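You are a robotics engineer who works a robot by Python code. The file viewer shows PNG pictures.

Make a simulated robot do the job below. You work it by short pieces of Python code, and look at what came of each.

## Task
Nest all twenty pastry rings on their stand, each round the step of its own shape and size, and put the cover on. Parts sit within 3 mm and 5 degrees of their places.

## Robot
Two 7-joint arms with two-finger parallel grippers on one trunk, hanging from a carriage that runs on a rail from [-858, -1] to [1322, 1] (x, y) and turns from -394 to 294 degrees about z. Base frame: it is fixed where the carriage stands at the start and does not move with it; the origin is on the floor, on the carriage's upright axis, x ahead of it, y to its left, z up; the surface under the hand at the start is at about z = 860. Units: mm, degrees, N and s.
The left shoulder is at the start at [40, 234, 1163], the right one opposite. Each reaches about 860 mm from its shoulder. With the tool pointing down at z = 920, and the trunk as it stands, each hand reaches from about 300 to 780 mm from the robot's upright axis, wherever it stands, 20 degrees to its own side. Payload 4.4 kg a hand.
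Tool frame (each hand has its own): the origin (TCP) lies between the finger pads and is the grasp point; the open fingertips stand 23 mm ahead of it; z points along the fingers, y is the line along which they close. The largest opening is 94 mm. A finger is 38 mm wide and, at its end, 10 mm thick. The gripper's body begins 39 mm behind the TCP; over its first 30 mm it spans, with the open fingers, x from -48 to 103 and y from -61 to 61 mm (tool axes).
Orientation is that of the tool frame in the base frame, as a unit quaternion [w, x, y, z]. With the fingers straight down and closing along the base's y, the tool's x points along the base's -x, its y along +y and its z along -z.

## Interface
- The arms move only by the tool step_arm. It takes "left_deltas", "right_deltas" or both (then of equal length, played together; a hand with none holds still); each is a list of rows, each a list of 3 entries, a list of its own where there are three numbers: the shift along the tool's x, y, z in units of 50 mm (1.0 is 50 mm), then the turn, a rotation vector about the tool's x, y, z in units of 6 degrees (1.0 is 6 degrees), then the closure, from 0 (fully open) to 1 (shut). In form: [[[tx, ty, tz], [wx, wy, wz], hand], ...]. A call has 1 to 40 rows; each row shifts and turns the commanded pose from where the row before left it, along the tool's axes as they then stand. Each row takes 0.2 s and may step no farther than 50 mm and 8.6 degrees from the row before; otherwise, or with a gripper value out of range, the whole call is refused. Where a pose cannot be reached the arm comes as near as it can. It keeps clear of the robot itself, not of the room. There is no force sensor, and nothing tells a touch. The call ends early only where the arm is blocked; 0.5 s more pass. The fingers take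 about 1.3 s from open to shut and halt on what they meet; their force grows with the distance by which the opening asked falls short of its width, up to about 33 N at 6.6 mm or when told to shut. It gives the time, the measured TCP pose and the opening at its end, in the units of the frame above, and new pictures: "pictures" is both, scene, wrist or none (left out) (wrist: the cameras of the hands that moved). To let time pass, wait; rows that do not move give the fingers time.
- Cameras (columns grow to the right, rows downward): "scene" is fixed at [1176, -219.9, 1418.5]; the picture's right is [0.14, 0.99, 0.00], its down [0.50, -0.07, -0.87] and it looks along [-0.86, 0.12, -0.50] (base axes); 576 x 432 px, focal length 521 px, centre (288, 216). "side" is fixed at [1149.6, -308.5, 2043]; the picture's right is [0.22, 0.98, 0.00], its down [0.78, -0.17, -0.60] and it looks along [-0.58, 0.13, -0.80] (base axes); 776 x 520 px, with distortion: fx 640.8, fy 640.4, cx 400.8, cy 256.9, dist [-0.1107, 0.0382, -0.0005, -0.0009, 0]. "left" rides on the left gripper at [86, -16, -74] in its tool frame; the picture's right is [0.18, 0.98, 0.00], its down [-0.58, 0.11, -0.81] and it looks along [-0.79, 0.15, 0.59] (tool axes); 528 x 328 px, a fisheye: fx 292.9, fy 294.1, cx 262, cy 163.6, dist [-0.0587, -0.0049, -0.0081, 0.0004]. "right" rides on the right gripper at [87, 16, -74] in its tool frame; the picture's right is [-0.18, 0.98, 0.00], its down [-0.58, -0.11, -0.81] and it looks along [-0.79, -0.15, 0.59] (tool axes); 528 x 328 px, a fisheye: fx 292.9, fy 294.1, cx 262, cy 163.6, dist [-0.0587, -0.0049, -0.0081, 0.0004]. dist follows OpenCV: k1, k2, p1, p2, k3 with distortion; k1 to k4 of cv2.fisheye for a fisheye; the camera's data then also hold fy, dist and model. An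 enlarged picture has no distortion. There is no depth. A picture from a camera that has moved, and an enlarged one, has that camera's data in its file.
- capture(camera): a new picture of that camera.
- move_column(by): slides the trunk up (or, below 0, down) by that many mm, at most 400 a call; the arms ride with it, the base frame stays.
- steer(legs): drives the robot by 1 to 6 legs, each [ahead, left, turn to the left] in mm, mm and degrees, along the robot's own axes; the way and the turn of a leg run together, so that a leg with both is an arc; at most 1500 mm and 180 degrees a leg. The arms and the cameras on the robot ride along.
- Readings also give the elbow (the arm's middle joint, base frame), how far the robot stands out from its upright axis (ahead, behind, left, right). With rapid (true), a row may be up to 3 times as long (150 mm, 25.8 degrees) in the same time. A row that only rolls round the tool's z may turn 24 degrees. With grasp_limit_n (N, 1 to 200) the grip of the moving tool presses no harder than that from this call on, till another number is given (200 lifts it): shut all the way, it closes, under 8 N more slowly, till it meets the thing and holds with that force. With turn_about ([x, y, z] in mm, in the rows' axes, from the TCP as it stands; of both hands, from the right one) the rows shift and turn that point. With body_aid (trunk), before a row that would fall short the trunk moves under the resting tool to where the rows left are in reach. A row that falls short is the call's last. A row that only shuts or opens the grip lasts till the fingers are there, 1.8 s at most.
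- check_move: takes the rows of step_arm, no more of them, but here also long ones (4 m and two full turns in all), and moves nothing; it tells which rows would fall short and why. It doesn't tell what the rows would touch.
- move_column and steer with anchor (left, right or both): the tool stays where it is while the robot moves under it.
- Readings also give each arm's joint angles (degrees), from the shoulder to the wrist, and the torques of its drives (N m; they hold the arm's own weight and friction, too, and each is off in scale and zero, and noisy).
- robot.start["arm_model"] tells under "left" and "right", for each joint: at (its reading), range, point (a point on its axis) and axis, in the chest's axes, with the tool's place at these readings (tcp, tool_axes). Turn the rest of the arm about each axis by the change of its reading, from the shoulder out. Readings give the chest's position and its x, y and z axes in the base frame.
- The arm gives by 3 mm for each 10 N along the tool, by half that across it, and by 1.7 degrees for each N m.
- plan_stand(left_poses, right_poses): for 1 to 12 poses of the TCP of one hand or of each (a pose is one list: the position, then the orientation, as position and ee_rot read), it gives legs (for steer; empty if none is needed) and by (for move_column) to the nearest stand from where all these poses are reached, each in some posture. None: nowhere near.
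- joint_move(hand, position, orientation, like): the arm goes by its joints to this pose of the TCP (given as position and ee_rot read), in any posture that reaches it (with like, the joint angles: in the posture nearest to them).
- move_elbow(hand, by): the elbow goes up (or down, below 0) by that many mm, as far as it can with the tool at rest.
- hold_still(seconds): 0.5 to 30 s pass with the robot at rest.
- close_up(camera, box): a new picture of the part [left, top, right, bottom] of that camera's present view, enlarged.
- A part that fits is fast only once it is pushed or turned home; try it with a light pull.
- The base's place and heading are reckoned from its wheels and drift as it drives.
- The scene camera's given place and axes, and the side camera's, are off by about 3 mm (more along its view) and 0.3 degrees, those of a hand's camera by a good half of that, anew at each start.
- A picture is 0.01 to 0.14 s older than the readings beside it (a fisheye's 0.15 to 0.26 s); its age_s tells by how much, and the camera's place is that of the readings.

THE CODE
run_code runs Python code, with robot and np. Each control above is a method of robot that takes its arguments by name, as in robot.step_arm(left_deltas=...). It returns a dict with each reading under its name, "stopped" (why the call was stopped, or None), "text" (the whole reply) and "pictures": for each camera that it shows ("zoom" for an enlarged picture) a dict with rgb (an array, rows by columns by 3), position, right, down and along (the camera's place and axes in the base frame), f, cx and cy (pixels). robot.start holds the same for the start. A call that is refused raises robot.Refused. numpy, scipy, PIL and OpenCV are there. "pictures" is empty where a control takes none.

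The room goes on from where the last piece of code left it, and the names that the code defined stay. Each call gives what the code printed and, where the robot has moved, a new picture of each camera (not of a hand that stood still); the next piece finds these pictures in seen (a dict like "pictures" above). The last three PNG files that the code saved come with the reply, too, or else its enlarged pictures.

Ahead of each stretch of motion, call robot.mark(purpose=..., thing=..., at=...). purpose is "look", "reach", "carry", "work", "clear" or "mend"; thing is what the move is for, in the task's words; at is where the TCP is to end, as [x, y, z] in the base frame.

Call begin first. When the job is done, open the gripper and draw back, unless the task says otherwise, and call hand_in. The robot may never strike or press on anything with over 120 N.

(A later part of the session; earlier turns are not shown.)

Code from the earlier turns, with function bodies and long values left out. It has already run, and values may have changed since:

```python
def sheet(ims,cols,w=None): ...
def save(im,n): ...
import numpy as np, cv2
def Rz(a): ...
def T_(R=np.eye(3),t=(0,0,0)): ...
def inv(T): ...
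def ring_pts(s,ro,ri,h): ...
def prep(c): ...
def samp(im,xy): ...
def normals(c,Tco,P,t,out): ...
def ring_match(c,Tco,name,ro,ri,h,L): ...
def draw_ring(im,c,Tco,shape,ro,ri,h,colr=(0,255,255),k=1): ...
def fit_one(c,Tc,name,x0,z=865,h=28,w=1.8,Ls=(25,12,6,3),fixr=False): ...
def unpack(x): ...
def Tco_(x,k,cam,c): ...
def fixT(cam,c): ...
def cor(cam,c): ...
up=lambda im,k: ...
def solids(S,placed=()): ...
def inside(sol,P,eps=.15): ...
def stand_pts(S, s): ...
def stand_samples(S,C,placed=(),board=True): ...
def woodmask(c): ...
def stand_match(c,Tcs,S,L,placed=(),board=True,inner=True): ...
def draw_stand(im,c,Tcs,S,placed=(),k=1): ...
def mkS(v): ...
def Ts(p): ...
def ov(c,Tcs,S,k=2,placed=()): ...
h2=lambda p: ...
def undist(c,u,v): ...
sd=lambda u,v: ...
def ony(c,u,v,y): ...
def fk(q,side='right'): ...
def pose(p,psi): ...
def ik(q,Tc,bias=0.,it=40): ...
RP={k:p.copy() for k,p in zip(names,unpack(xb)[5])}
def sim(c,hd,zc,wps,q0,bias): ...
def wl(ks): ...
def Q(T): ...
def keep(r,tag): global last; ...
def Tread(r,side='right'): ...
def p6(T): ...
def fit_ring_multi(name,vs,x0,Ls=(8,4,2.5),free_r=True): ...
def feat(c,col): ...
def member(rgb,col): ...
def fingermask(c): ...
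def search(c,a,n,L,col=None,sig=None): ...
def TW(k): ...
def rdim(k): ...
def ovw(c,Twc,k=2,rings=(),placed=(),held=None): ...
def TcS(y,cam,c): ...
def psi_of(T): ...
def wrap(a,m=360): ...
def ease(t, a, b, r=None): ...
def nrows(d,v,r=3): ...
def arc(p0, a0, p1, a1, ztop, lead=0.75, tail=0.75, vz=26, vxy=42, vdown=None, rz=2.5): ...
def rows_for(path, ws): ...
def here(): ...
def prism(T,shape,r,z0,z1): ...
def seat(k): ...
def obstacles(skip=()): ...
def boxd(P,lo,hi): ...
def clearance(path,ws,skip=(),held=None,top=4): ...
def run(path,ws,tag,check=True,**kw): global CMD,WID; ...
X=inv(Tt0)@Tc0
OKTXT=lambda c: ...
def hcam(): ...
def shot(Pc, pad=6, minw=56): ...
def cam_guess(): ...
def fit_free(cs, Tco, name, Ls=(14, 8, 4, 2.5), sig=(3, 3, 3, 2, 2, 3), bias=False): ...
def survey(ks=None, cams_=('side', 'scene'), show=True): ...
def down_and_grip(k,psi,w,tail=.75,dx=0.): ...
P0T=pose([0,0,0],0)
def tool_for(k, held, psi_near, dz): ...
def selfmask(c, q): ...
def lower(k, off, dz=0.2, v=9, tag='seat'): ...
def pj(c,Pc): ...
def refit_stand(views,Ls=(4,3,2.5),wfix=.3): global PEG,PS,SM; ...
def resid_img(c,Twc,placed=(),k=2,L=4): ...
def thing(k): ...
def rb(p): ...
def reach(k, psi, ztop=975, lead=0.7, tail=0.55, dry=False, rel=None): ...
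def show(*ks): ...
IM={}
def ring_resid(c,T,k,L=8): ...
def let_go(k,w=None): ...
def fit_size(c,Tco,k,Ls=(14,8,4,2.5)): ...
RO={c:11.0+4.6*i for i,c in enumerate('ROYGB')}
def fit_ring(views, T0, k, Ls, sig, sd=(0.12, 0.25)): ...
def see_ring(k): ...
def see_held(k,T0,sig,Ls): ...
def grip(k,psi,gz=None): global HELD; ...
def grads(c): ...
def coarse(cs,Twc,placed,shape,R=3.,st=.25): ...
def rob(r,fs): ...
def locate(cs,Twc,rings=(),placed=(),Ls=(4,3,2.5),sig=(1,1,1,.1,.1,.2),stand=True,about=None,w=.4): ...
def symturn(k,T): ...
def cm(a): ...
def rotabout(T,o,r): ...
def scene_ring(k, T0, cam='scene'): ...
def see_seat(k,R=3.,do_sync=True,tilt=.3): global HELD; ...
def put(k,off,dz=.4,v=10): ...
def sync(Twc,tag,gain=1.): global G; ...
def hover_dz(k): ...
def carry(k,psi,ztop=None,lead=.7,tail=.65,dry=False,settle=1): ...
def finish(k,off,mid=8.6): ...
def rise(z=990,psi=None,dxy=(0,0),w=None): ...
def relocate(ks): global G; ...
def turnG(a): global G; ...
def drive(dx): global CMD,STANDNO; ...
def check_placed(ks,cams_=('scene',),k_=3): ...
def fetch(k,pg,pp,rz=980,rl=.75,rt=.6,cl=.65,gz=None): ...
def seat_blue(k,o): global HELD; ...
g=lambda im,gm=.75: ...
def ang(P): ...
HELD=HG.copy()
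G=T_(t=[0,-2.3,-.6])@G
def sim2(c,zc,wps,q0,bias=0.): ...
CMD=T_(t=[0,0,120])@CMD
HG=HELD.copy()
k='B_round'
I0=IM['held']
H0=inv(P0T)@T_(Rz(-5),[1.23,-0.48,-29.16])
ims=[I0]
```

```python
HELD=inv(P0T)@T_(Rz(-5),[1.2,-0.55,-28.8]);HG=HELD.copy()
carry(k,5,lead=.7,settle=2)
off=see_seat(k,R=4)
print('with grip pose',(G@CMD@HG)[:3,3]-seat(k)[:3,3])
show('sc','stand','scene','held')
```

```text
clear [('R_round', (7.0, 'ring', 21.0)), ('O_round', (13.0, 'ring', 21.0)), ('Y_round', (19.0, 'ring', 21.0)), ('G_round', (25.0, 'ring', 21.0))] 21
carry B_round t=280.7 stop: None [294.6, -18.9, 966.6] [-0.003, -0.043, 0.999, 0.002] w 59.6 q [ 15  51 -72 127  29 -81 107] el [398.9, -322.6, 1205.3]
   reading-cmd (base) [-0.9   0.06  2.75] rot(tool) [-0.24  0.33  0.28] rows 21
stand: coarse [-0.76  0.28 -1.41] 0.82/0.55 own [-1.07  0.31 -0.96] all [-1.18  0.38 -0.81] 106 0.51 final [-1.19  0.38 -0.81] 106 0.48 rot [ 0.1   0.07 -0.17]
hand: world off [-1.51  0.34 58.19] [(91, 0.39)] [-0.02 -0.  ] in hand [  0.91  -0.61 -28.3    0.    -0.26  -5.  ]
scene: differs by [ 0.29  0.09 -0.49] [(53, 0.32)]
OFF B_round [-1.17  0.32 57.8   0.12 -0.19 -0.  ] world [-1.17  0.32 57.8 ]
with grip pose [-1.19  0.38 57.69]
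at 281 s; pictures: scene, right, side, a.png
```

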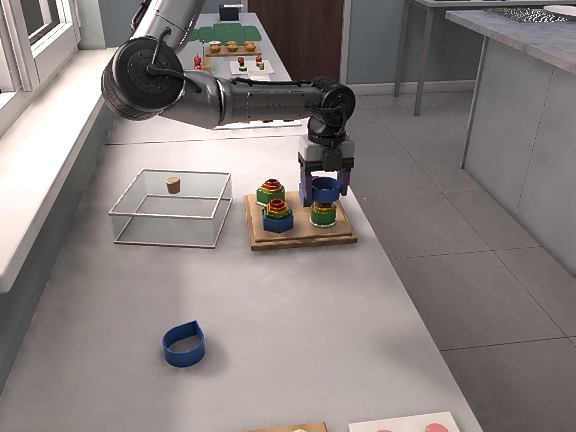

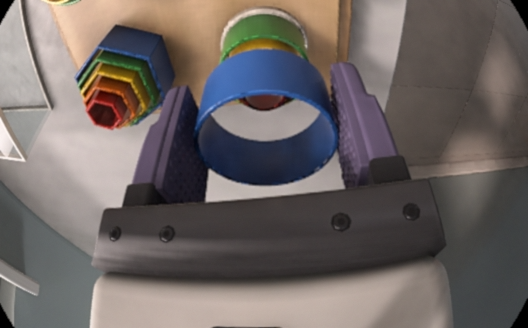

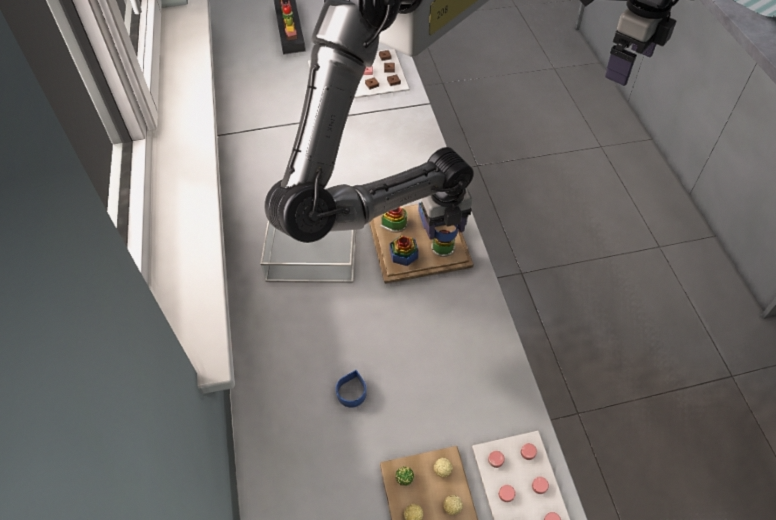

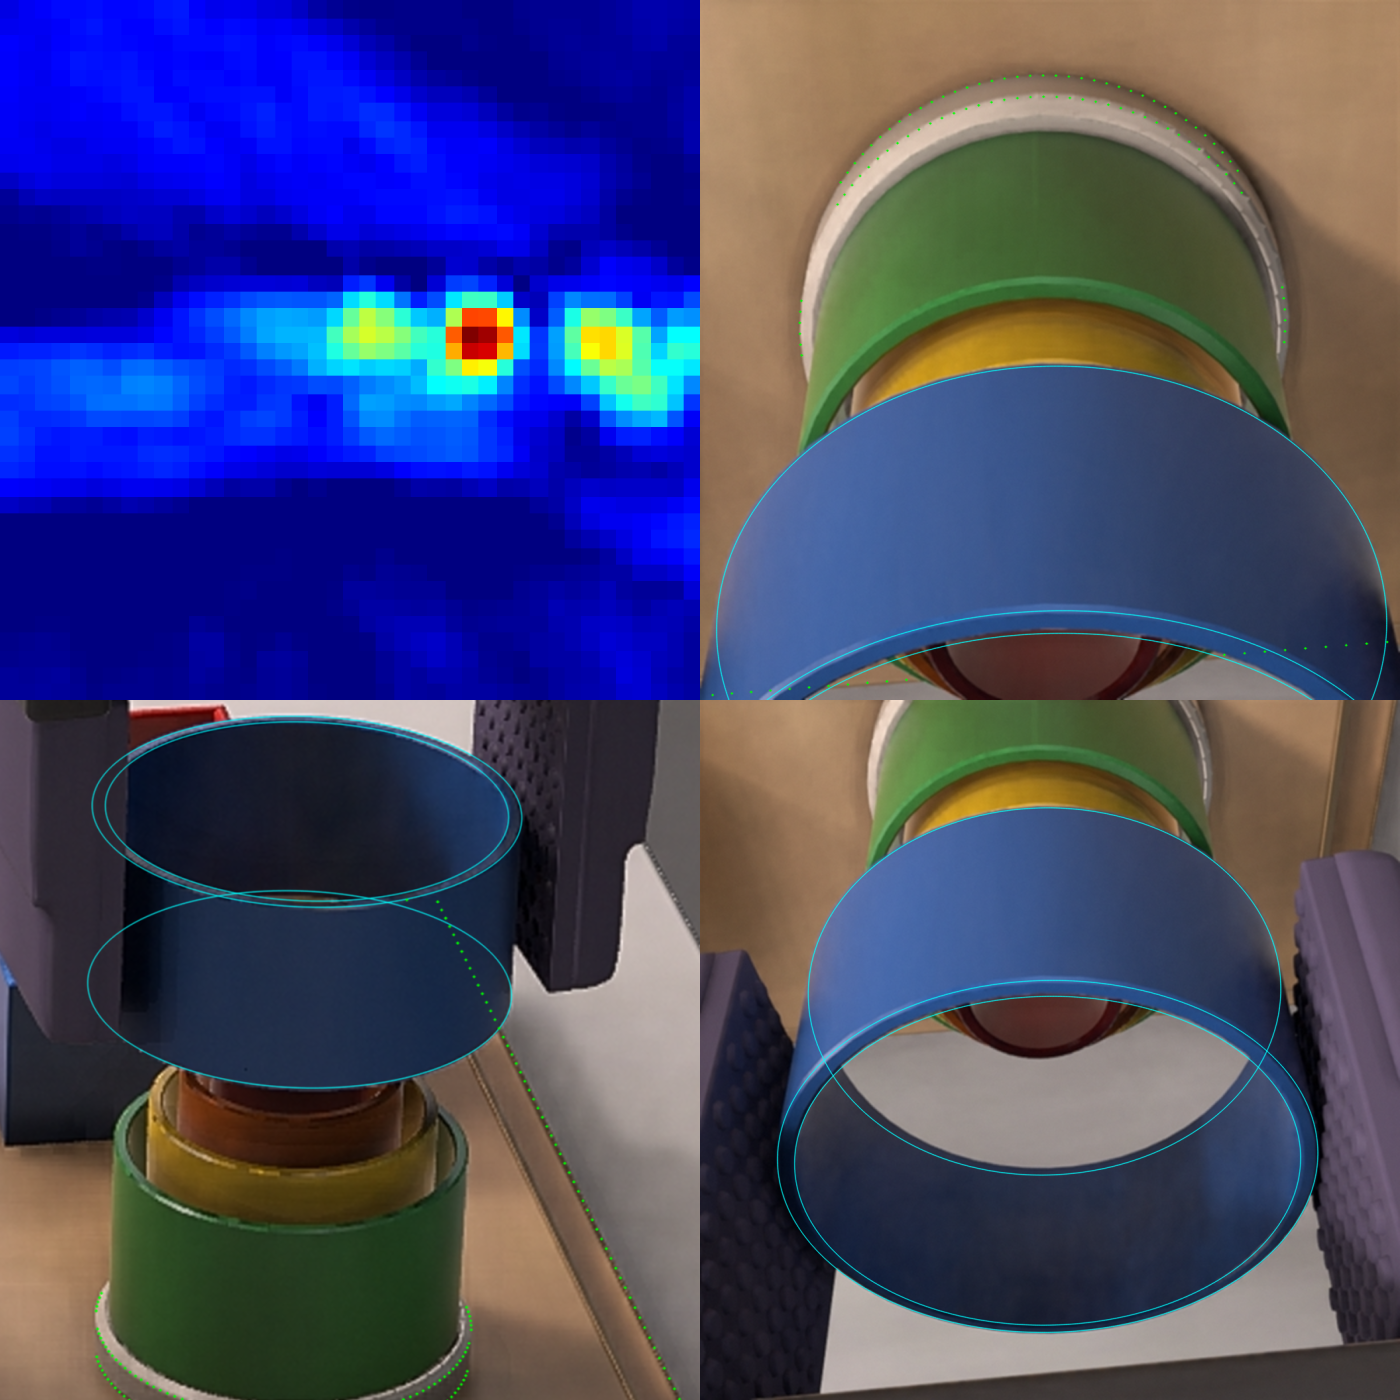

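```python
o=off.copy();o[0]=-.5
put(k,o,dz=10.5,v=13)
off=see_seat(k,R=2.4)
show('sc','stand','scene','held')
```

```text
seat B_round t=282.4 stop: None [295.7, -19.3, 919.6] [-0.003, -0.043, 0.999, 0.002] w 59.6 q [ 13  48 -73 118  27 -75 104] el [386.1, -315.5, 1189.8]
   reading-cmd (base) [-0.3  -0.03  3.05] rot(tool) [-0.24  0.33  0.28] rows 7
stand: coarse [ 1.21 -0.09 -1.06] 0.77/0.72 own [ 1.17 -0.03 -0.98] all [ 1.25 -0.01 -1.1 ] 100 0.71 final [ 1.22 -0.01 -1.08] 61 0.58 rot [-0.01  0.02 -0.02]
hand: world off [0.06 0.   9.84] [(53, 0.43)] [-0.04 -0.03] in hand [  0.73  -0.55 -28.27  -0.    -0.42  -5.  ]
scene: differs by [-0.15 -0.37  0.1 ] [(41, 1.01)]
OFF B_round [ 0.06  0.    9.84  0.   -0.39  0.  ] world [0.06 0.   9.84]
at 282 s; pictures: scene, right, side, a.png
```

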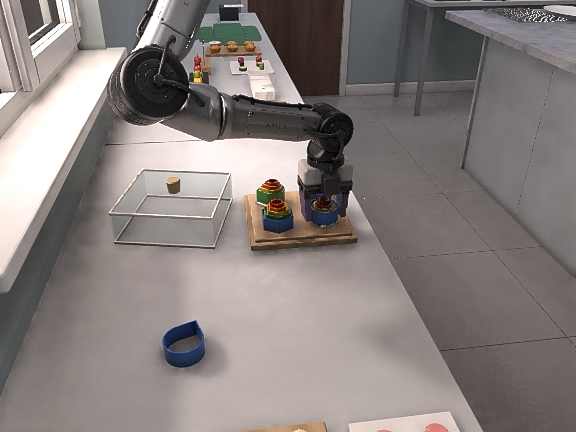

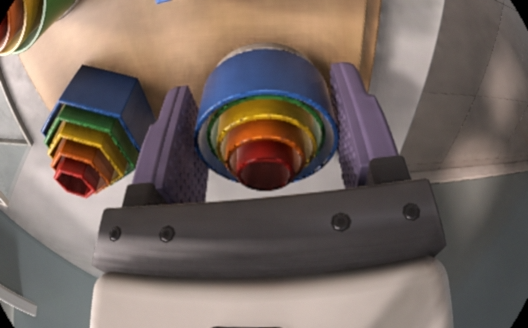

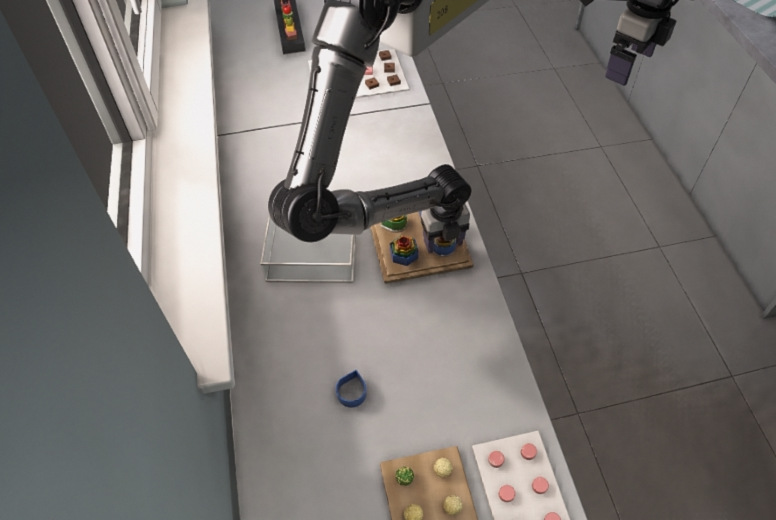

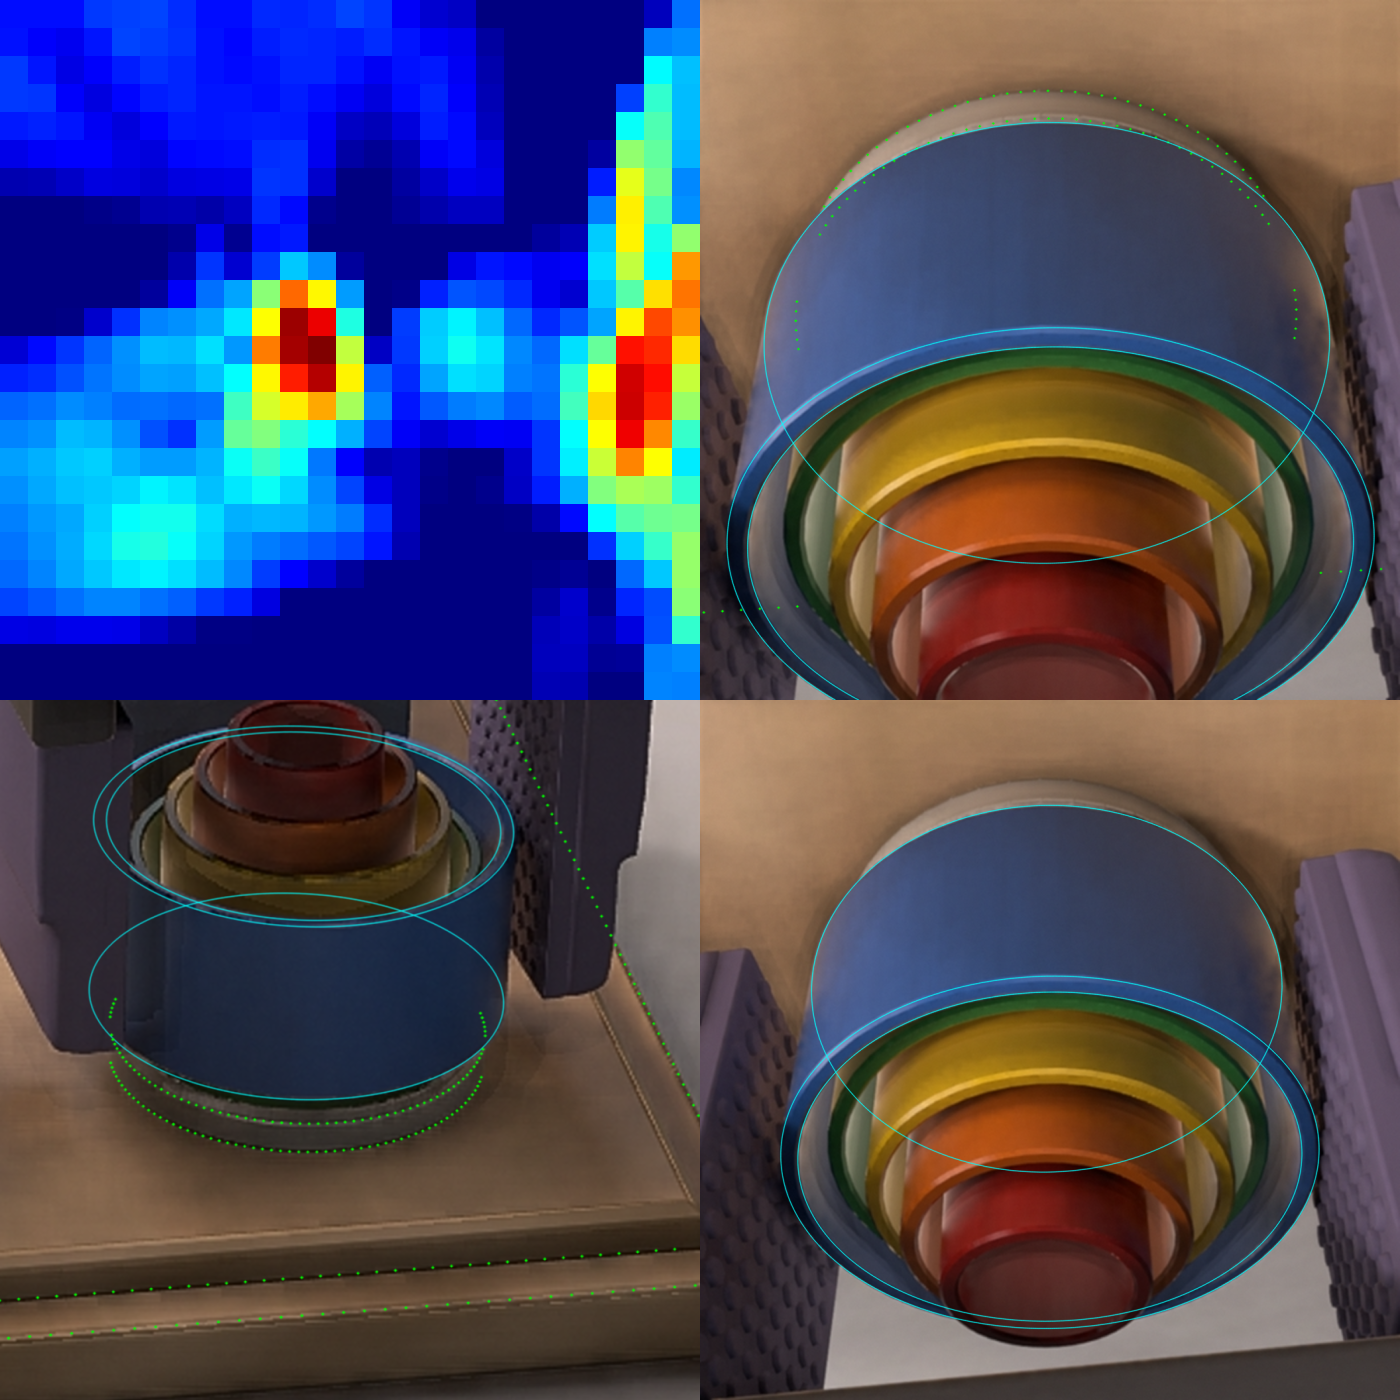

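```python
seat_blue(k,np.array([.1,0,10.1,0,0,0]))
show('scene','held')
```

```text
seat B_round t=283.2 stop: None [294.1, -19.0, 909.9] [-0.003, -0.044, 0.999, 0.002] w 59.6 q [ 13  48 -73 116  26 -74 104] el [381.2, -315.0, 1183.0]
   reading-cmd (base) [-1.8   0.28  3.35] rot(tool) [-0.24  0.33  0.16] rows 4
held B_round [(43, 0.28)] [  0.95  -0.6  -28.26   0.06  -0.91  -5.  ] size [-0.03 -0.03]
slip [ 0.22 -0.05  0.01  0.06 -0.5   0.  ] by command [ 0.19 -0.02 -0.15] scene differs [-0.46  0.11  0.79] [(38, 0.19)]
at 283 s; pictures: scene, right, side, a.png
```

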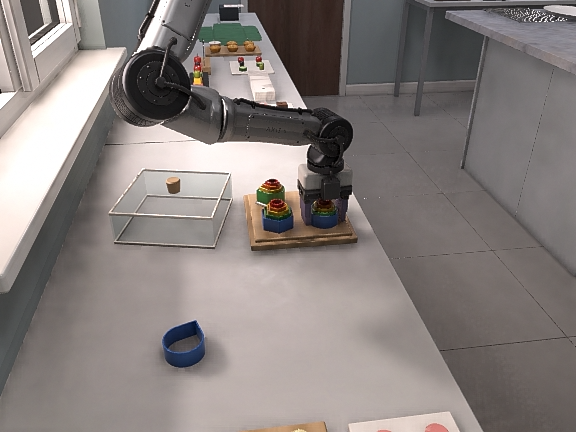

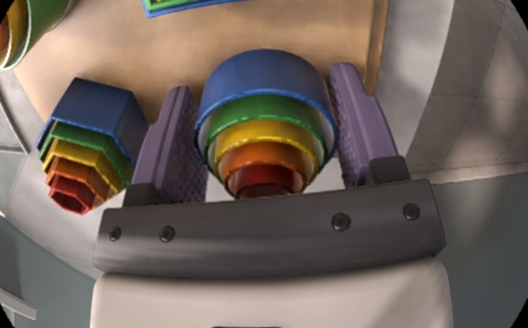

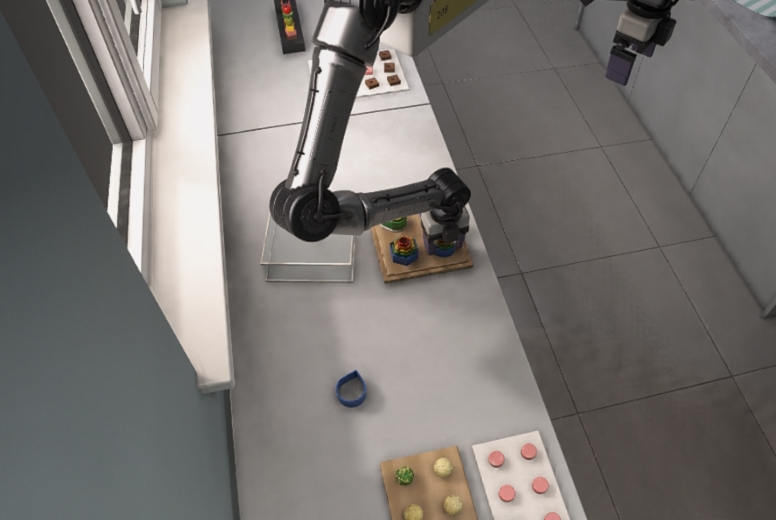

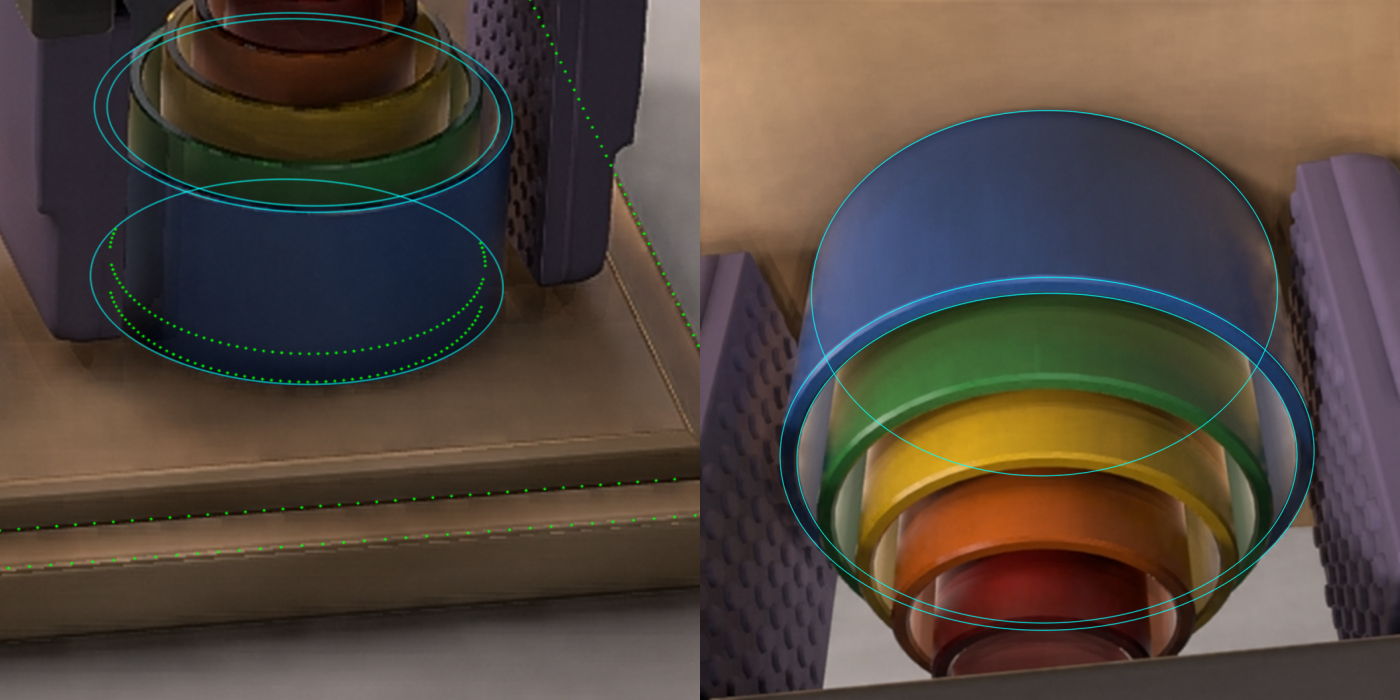

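```python
let_go(k,w=2*RO['B']+14)
k='B_drop'
reach(k,-25.4,ztop=978,lead=.85,tail=.6);see_ring(k)
pg=-25.4+wrap(RP[k][2]-180+25.4)
grip(k,pg);HG=HELD.copy()
carry(k,90,ztop=986,lead=.7,settle=2)
off=see_seat(k,R=4)
print('with grip pose',(G@CMD@HG)[:3,3]-seat(k)[:3,3])
show('sc','stand','scene','held')
```

```text
open B_round t=284.1 stop: None [294.0, -20.2, 908.1] [-0.004, -0.044, 0.999, 0.002] w 72.9 q [ 12  48 -73 116  26 -74 104] el [384.4, -313.7, 1184.8]
   reading-cmd (base) [-1.9  -0.92  1.55] rot(tool) [-0.25  0.45  0.16] rows 1
clear [('B_round', (6.5, 'tip', 2.0)), ('board', (6.6, 'tip', 0.5)), ('peg_round', (9.2, 'tip', 0.5)), ('B_hex', (10.4, 'finger', 0.5))] 21
reach B_drop t=288.4 stop: None [598.2, -287.5, 920.2] [-0.003, 0.217, 0.976, -0.003] w 75.7 q [ 12  75 -61  79  80 -42  67] el [423.8, -402.9, 1334.5]
   reading-cmd (base) [-2.87 -2.43  0.04] rot(tool) [ 0.41  0.26 -0.03] rows 21
see B_drop [(117, 0.45)] off(world) [-0.78  0.99 -0.14] yaw -0.1 size [-0.01 -0.02]
clear [('B_drop', (7.8, 'tip', 2.5))]
grip B_drop t=291.6 stop: None [599.5, -284.9, 887.3] [-0.002, 0.217, 0.976, -0.003] w 58.9 q [ 14  70 -63  72  81 -40  65] el [424.4, -393.4, 1301.9]
   reading-cmd (base) [-1.09 -1.45  0.27] rot(tool) [ 0.39  0.15 -0.1 ] rows 6
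held B_drop [(93, 1.03)] [   0.1    -0.64  -29.39    0.04    0.06 -179.97] size [0.02 0.09]
Traceback (most recent call last):
  File "code99", line 5, in <module>
    grip(k,pg);HG=HELD.copy()
    ~~~~^^^^^^
AssertionError
at 292 s; pictures: scene, right, side, 768_zoom.png, 771_zoom.png
```

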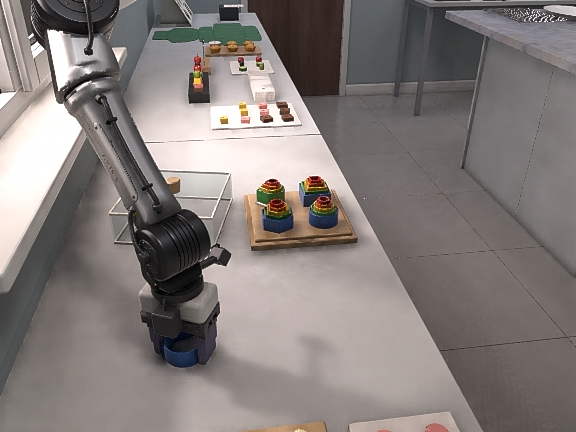

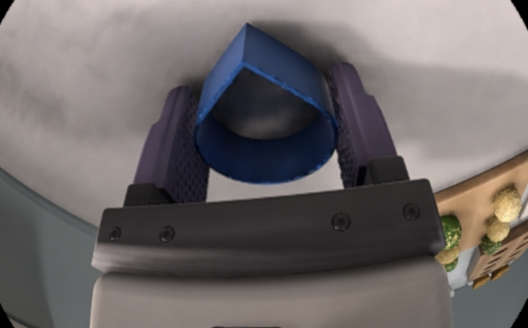

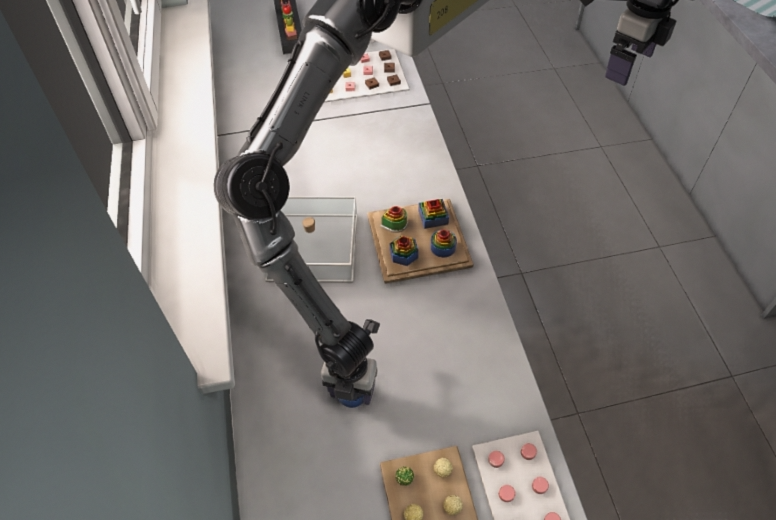

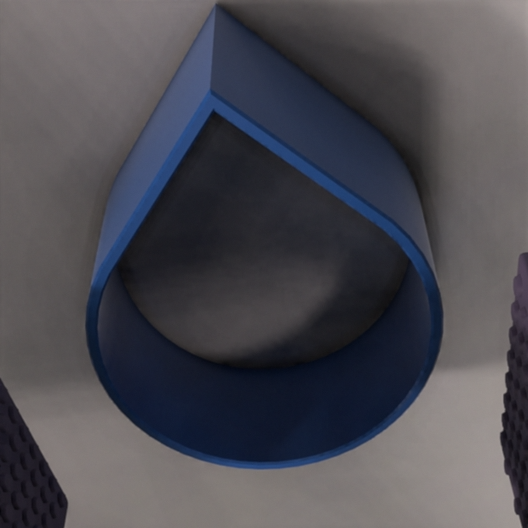

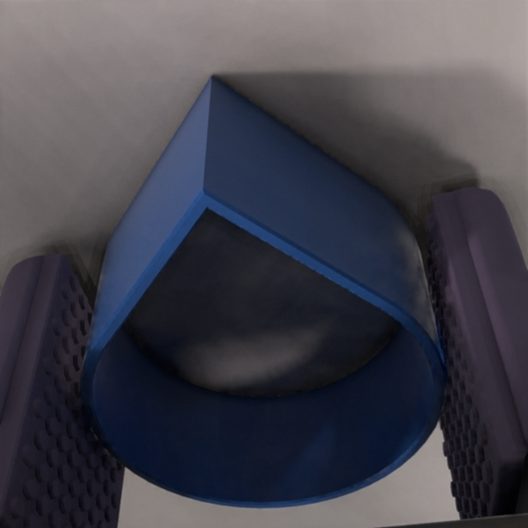

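```python
H0=inv(P0T)@T_(Rz(-179.97),[0.1,-0.64,-29.39])
for i in range(2):
    Th=see_held(k,inv(X)@H0,(1.5,1,1.2,.3,.3,1),(30,14,7,4,2.5));H0=X@Th
d=p6(P0T@H0);assert abs(d[2]+29.2)<1.3 and abs(d[0])<1.5
HELD=H0;HG=HELD.copy();IM['mid']=IM['held']
carry(k,90,ztop=986,lead=.7,settle=2)
off=see_seat(k,R=4)
print('with grip pose',(G@CMD@HG)[:3,3]-seat(k)[:3,3])
show('sc','stand','scene','held')
```

```text
held B_drop [(88, 0.31)] [  -0.38   -0.46  -28.36    0.21    0.13 -179.93] size [-0.01  0.02]
held B_drop [(88, 0.25)] [  -0.42   -0.42  -28.22    0.29    0.22 -179.92] size [-0.01 -0.02]
clear [('R_drop', (7.0, 'ring', 25.0)), ('O_drop', (13.0, 'ring', 25.0)), ('Y_drop', (19.0, 'ring', 25.0)), ('R_hex', (23.3, 'ring', 16.5))] 25
carry B_drop t=296.7 stop: None [203.8, -112.5, 967.0] [0.001, 0.71, -0.704, 0.001] w 58.9 q [  6  57 -85 136  10 -79  34] el [374.3, -373.8, 1218.2]
   reading-cmd (base) [-0.67 -2.08  1.84] rot(tool) [-0.    0.16 -0.03] rows 25
stand: coarse [-3.09 -1.39 -1.1 ] 0.77/0.57 own [-3.17 -1.49 -1.11] all [-3.44 -1.27 -1.28] 125 0.31 final [-3.45 -1.26 -1.28] 125 0.32 rot [-0.1  -0.21  0.27]
hand: world off [-3.2  -1.46 57.13] [(78, 0.36)] [-0.   -0.02] in hand [ -0.58  -0.56 -28.31  -0.31  -0.3  179.83]
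scene: differs by [-0.31  0.56  0.75] [(35, 0.13)]
OFF B_drop [ 2.01 -3.33 57.86  0.01  0.1   0.02] world [-3.32 -2.03 57.86]
with grip pose [-3.45 -1.26 57.22]
at 297 s; pictures: scene, right, side, a.png
```

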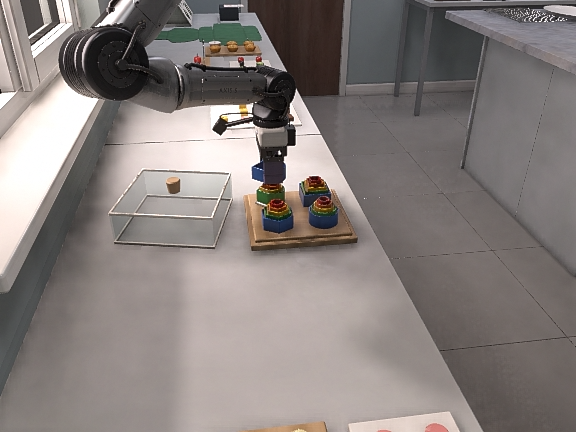

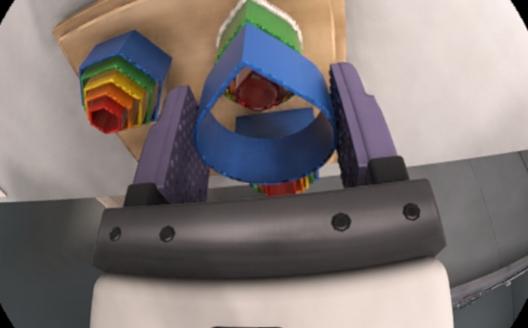

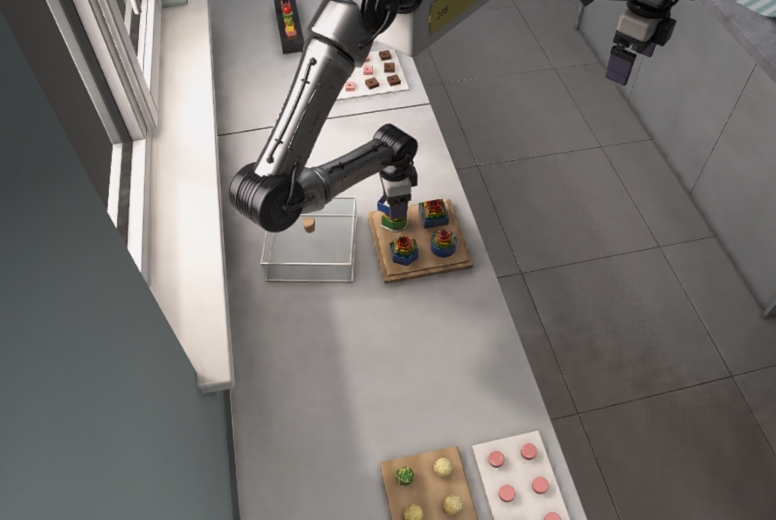

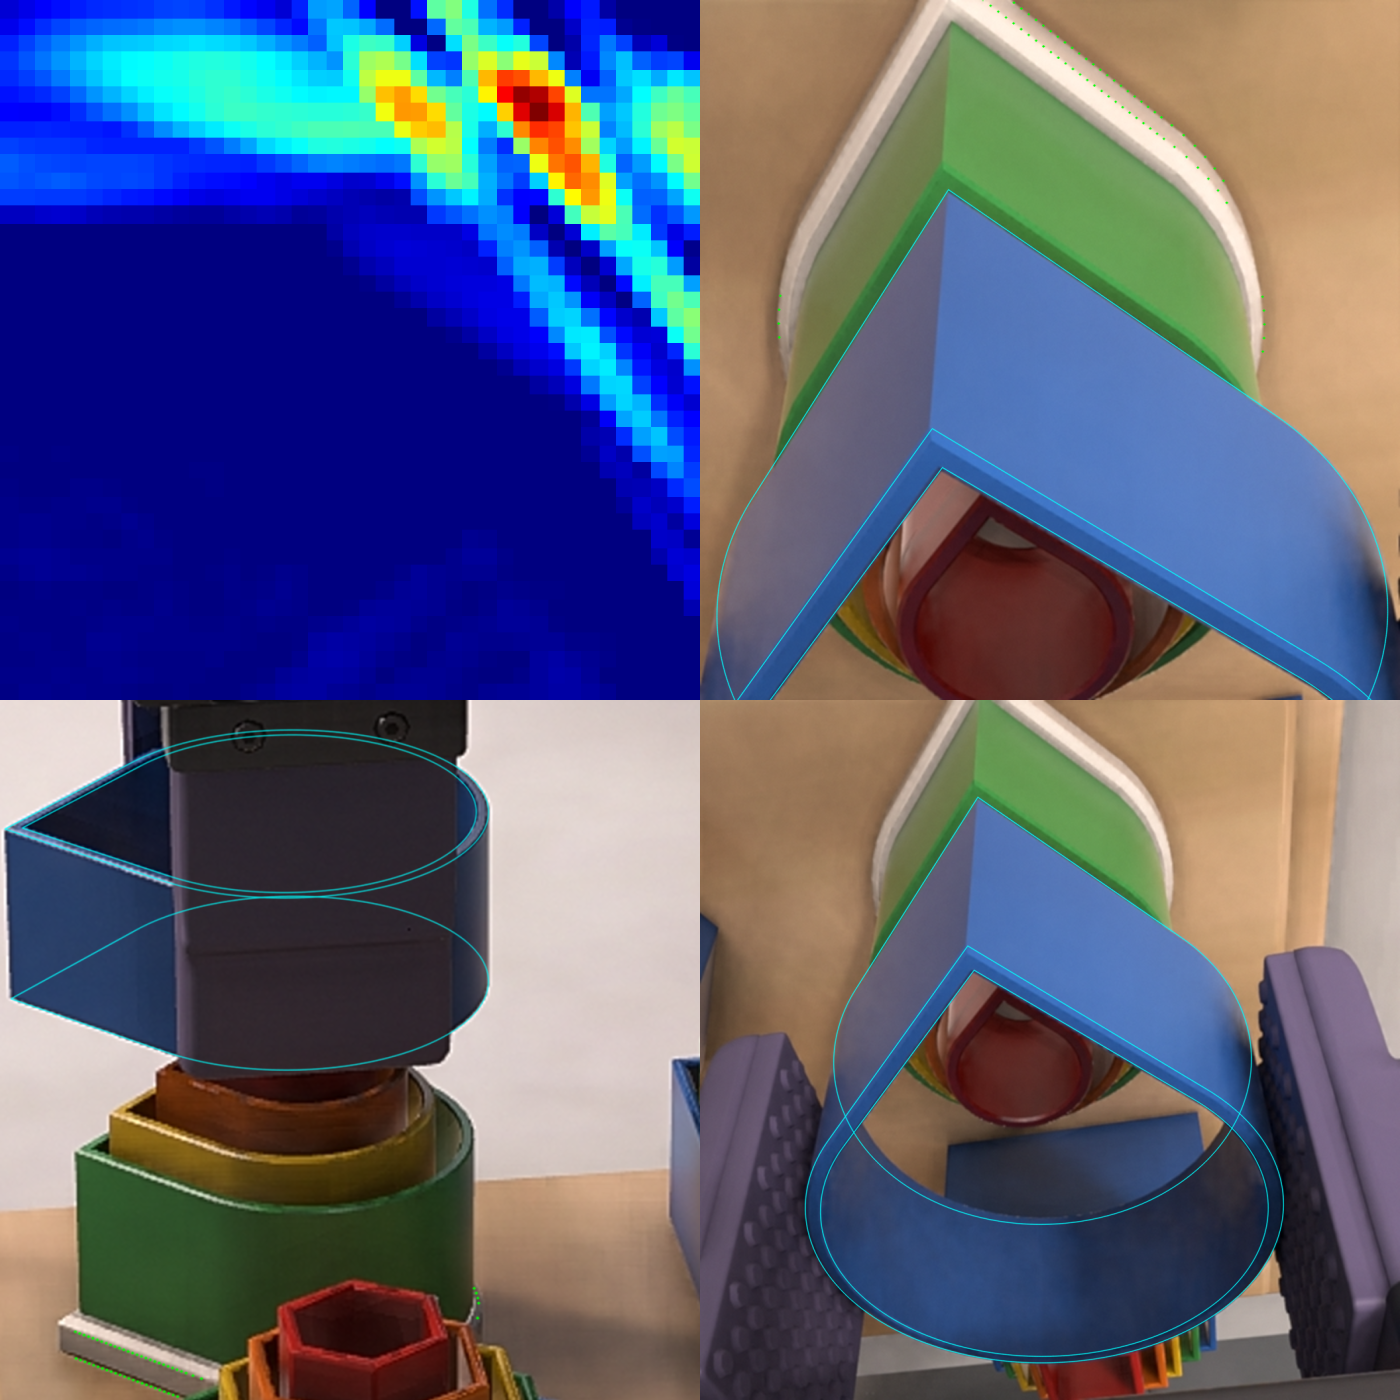

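```python
off=see_seat(k,R=5)
Ta=G@CMD@HELD
ds,v,q=scene_ring(k,Ta,'side');print('side differs',ds,v,q);IM['mid']=IM['scene']
show('sc','stand','mid','stand2')
```

```text
stand: coarse [ 0.15 -0.28  0.79] 0.76/0.62 own [ 0.31 -0.31  0.28] all [ 0.06 -0.09  0.08] 122 0.32 final [ 0.05 -0.08  0.08] 122 0.33 rot [-0.07 -0.18  0.18]
hand: world off [-3.15 -1.53 57.18] [(79, 0.3)] [ 0.   -0.01] in hand [ -0.57  -0.57 -28.34  -0.31  -0.38 179.75]
scene: differs by [-0.3   0.63  0.75] [(35, 0.13)]
OFF B_drop [ 2.08 -3.28 57.9  -0.06  0.12 -0.01] world [-3.27 -2.1  57.9 ]
side differs [0.09 1.02 0.11] [-0.65  0.13 -0.75] [(37, 0.23)]
at 297 s; pictures: a.png
```

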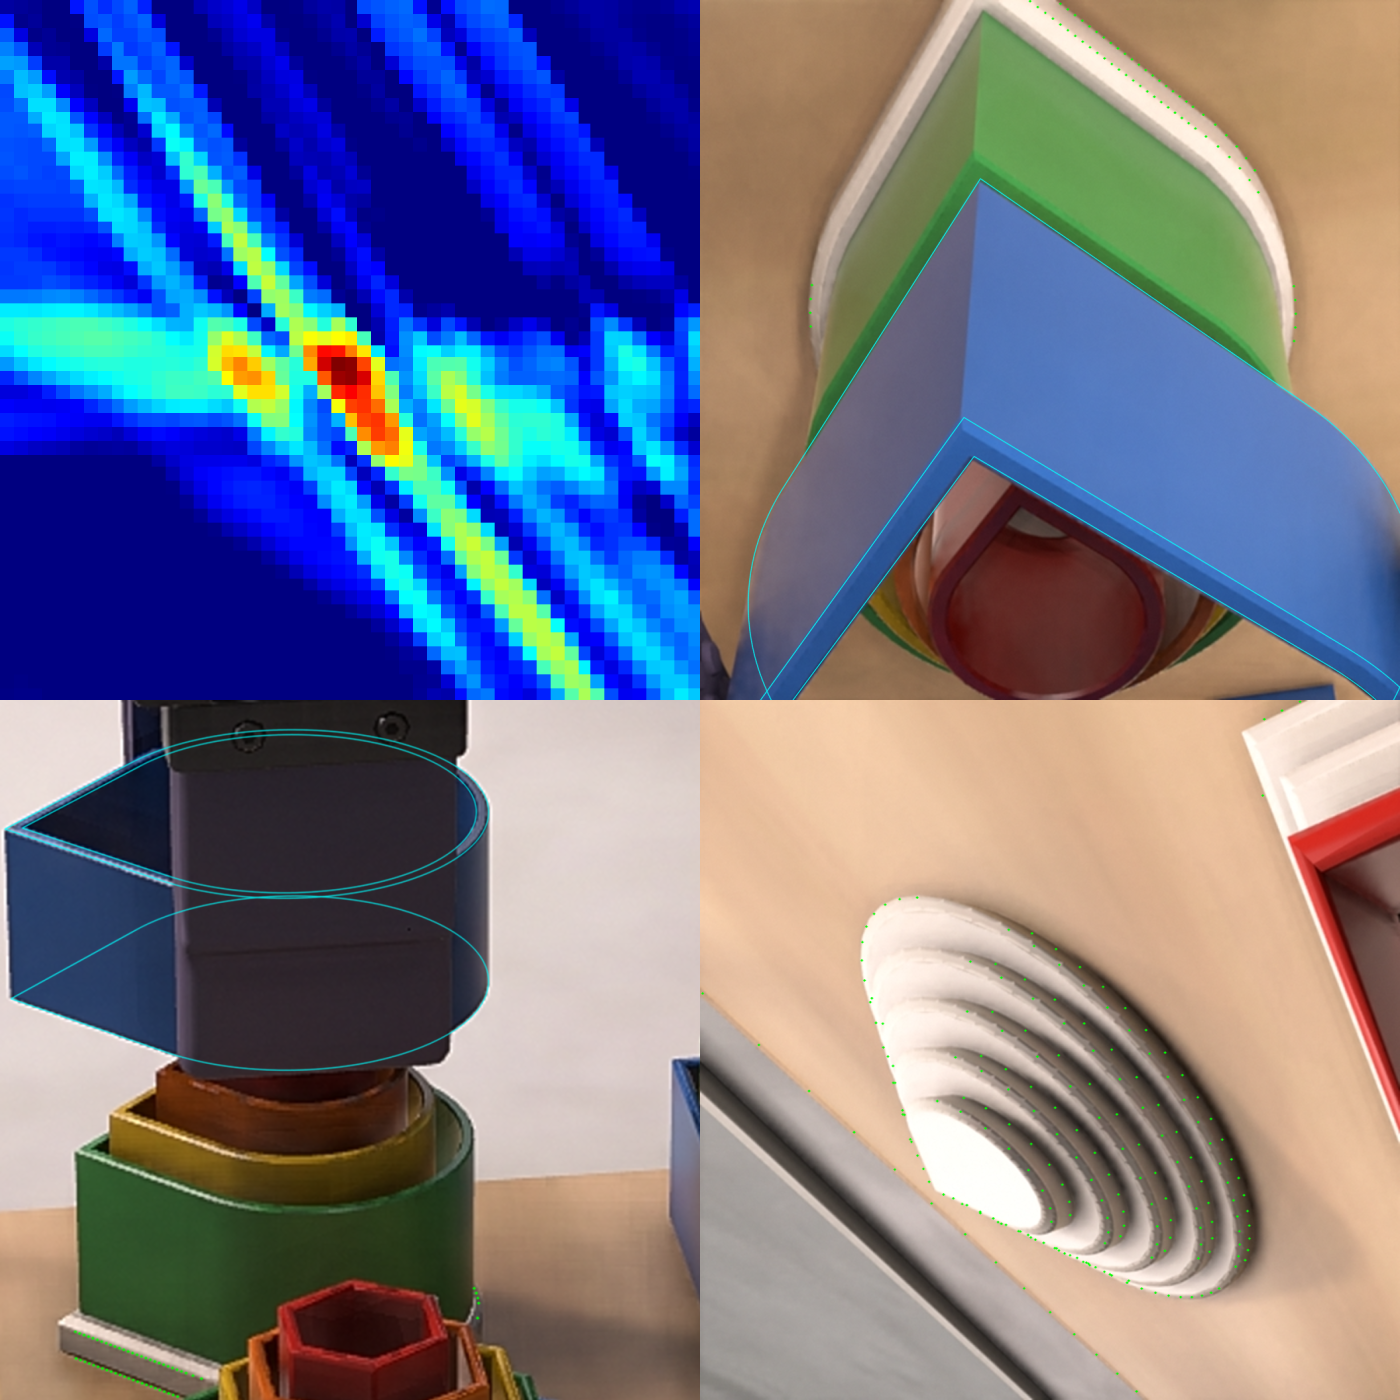

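```python
put(k,np.array([1.3,-3.2,57.7,0,0,0]),dz=10.5,v=11)
off=see_seat(k,R=2.4)
Ta=G@CMD@HELD;I1=IM['scene']
ds,v,q=scene_ring(k,Ta,'side');print('side differs',ds,q,'->',Ta[:3,3]+ds-seat(k)[:3,3]);IM['scene']=I1
show('sc','stand','scene','held')
```

```text
seat B_drop t=298.4 stop: None [205.3, -109.7, 920.0] [0.001, 0.709, -0.705, 0.001] w 58.9 q [  6  54 -86 126  10 -72  34] el [369.1, -360.9, 1208.5]
   reading-cmd (base) [-2.37 -0.6   2.04] rot(tool) [-0.    0.16  0.14] rows 8
stand: coarse [0.94 0.6  2.78] 0.79/0.68 own [0.64 0.83 2.06] all [0.56 0.93 1.92] 124 0.46 final [0.56 0.94 1.91] 124 0.46 rot [-0.07 -0.21  0.03]
hand: world off [ 0.55  0.87 11.84] [(62, 0.15)] [-0.05 -0.06] in hand [ -0.42  -0.5  -28.38  -0.41  -0.29 179.97]
scene: differs by [-0.01  0.82  0.2 ] [(28, 0.25)]
OFF B_drop [-0.72  0.51 12.04  0.02  0.19  0.14] world [ 0.51  0.72 12.04]
side differs [ 0.34  0.6  -0.18] [(38, 0.19)] -> [ 0.79  1.51 11.66]
at 298 s; pictures: scene, right, side, a.png
```

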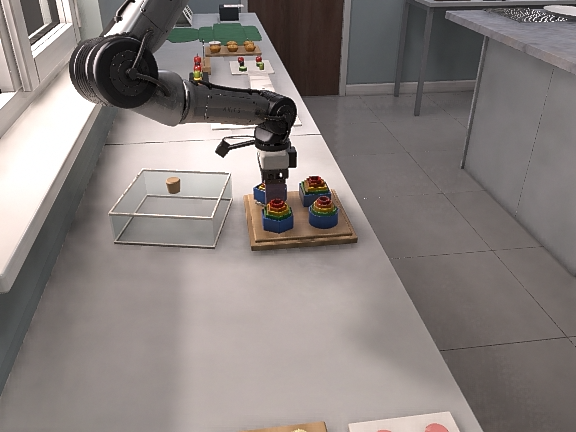

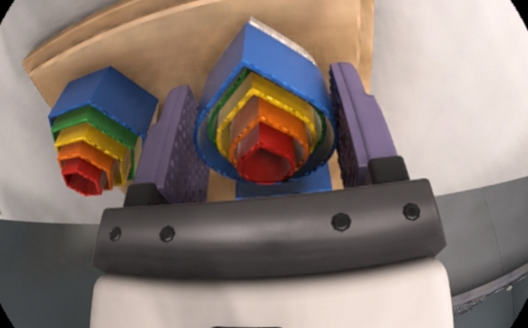

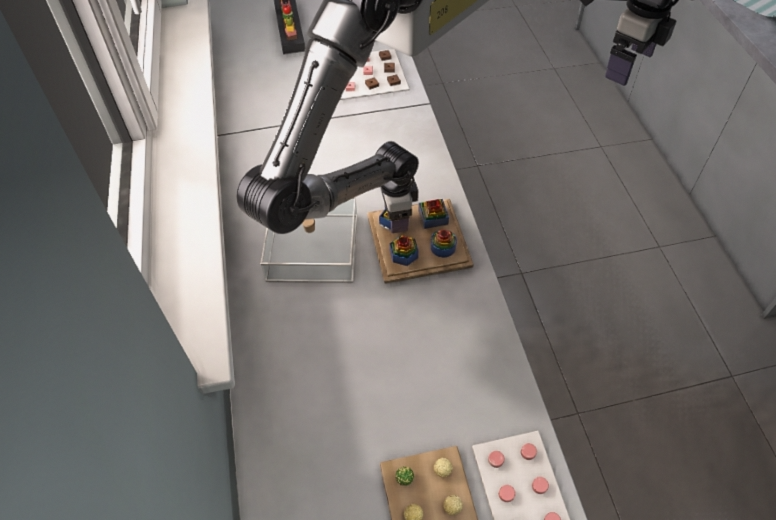

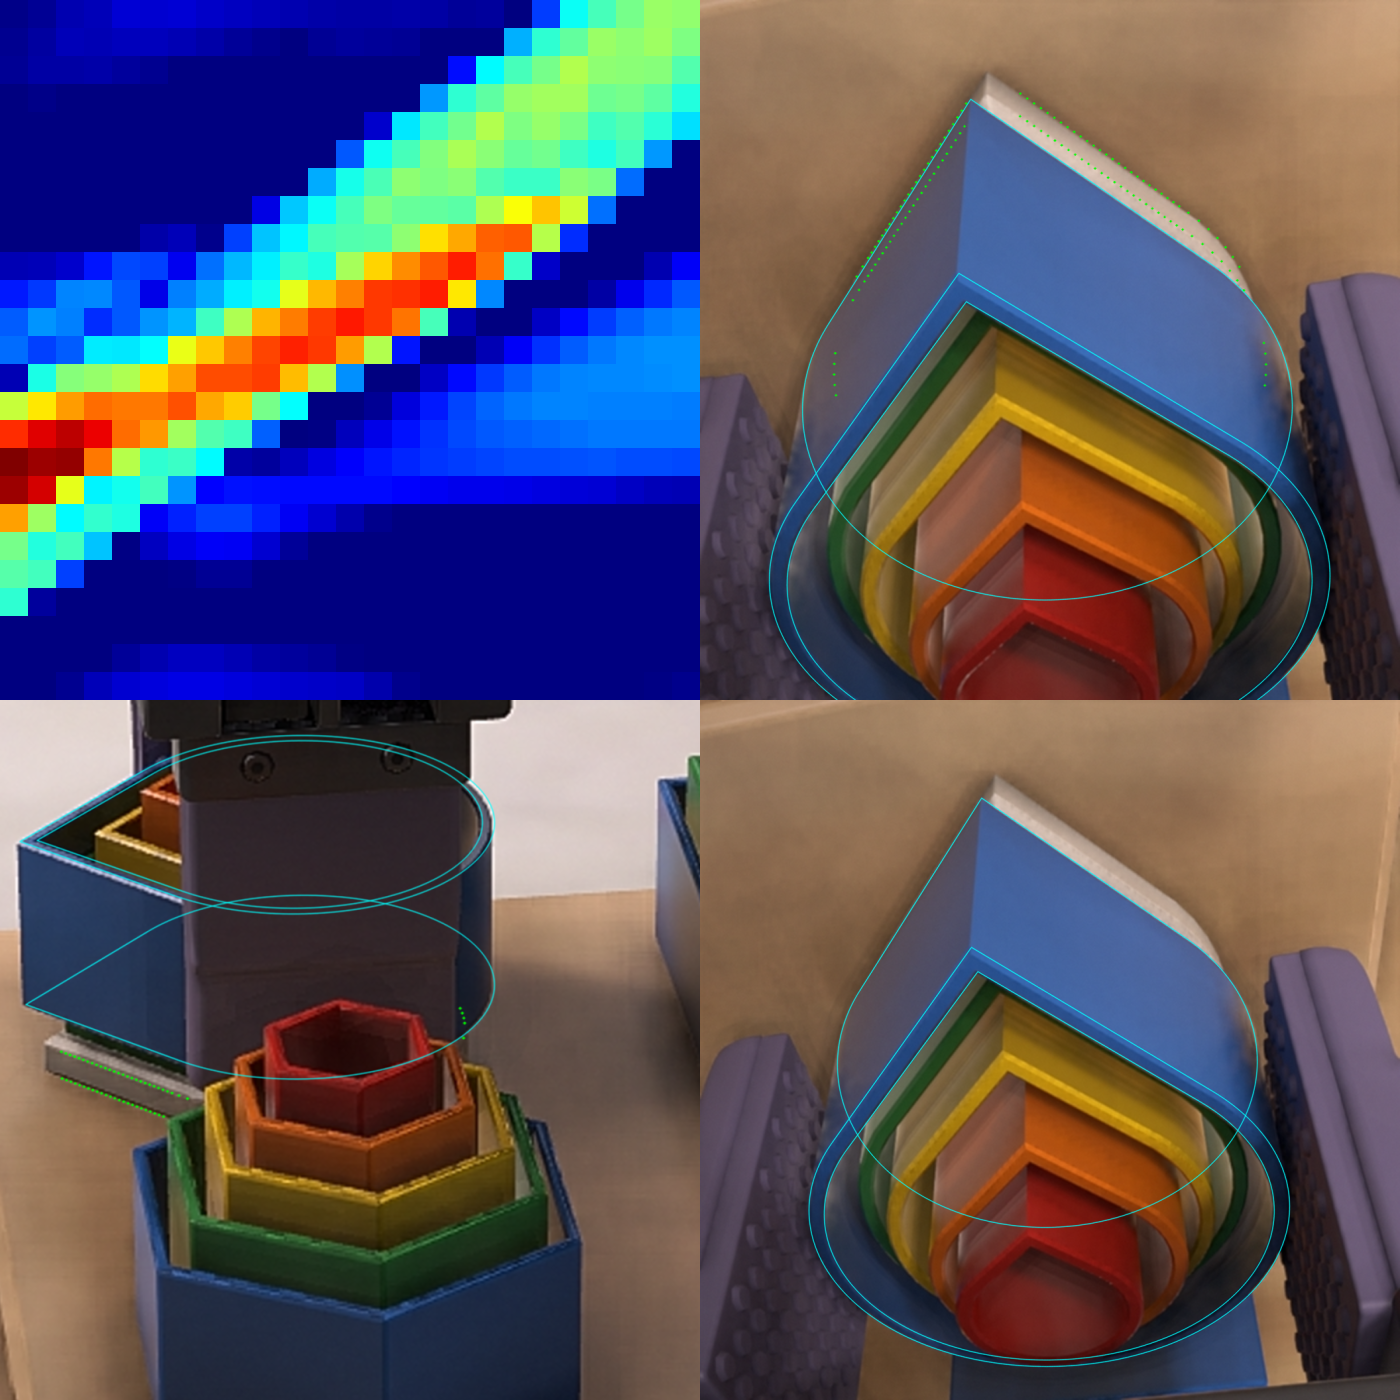

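```python
seat_blue(k,np.array([-.8,.4,11.7,0,0,0]))
show('scene','held')
```

```text
seat B_drop t=299.5 stop: None [205.5, -109.8, 909.8] [0.001, 0.709, -0.705, 0.001] w 58.9 q [  6  54 -86 124   9 -71  33] el [366.3, -359.6, 1207.6]
   reading-cmd (base) [-1.77  0.11  3.44] rot(tool) [-0.    0.16  0.14] rows 5
held B_drop [(51, 0.08)] [ -0.39  -0.53 -28.35  -0.04  -0.4  179.99] size [-0.  0.]
slip [ 0.03 -0.03  0.03  0.37 -0.11  0.03] by command [0.08 0.14 0.27] scene differs [-0.27 -0.36  0.42] [(21, 0.11)]
at 300 s; pictures: scene, right, side, a.png
```

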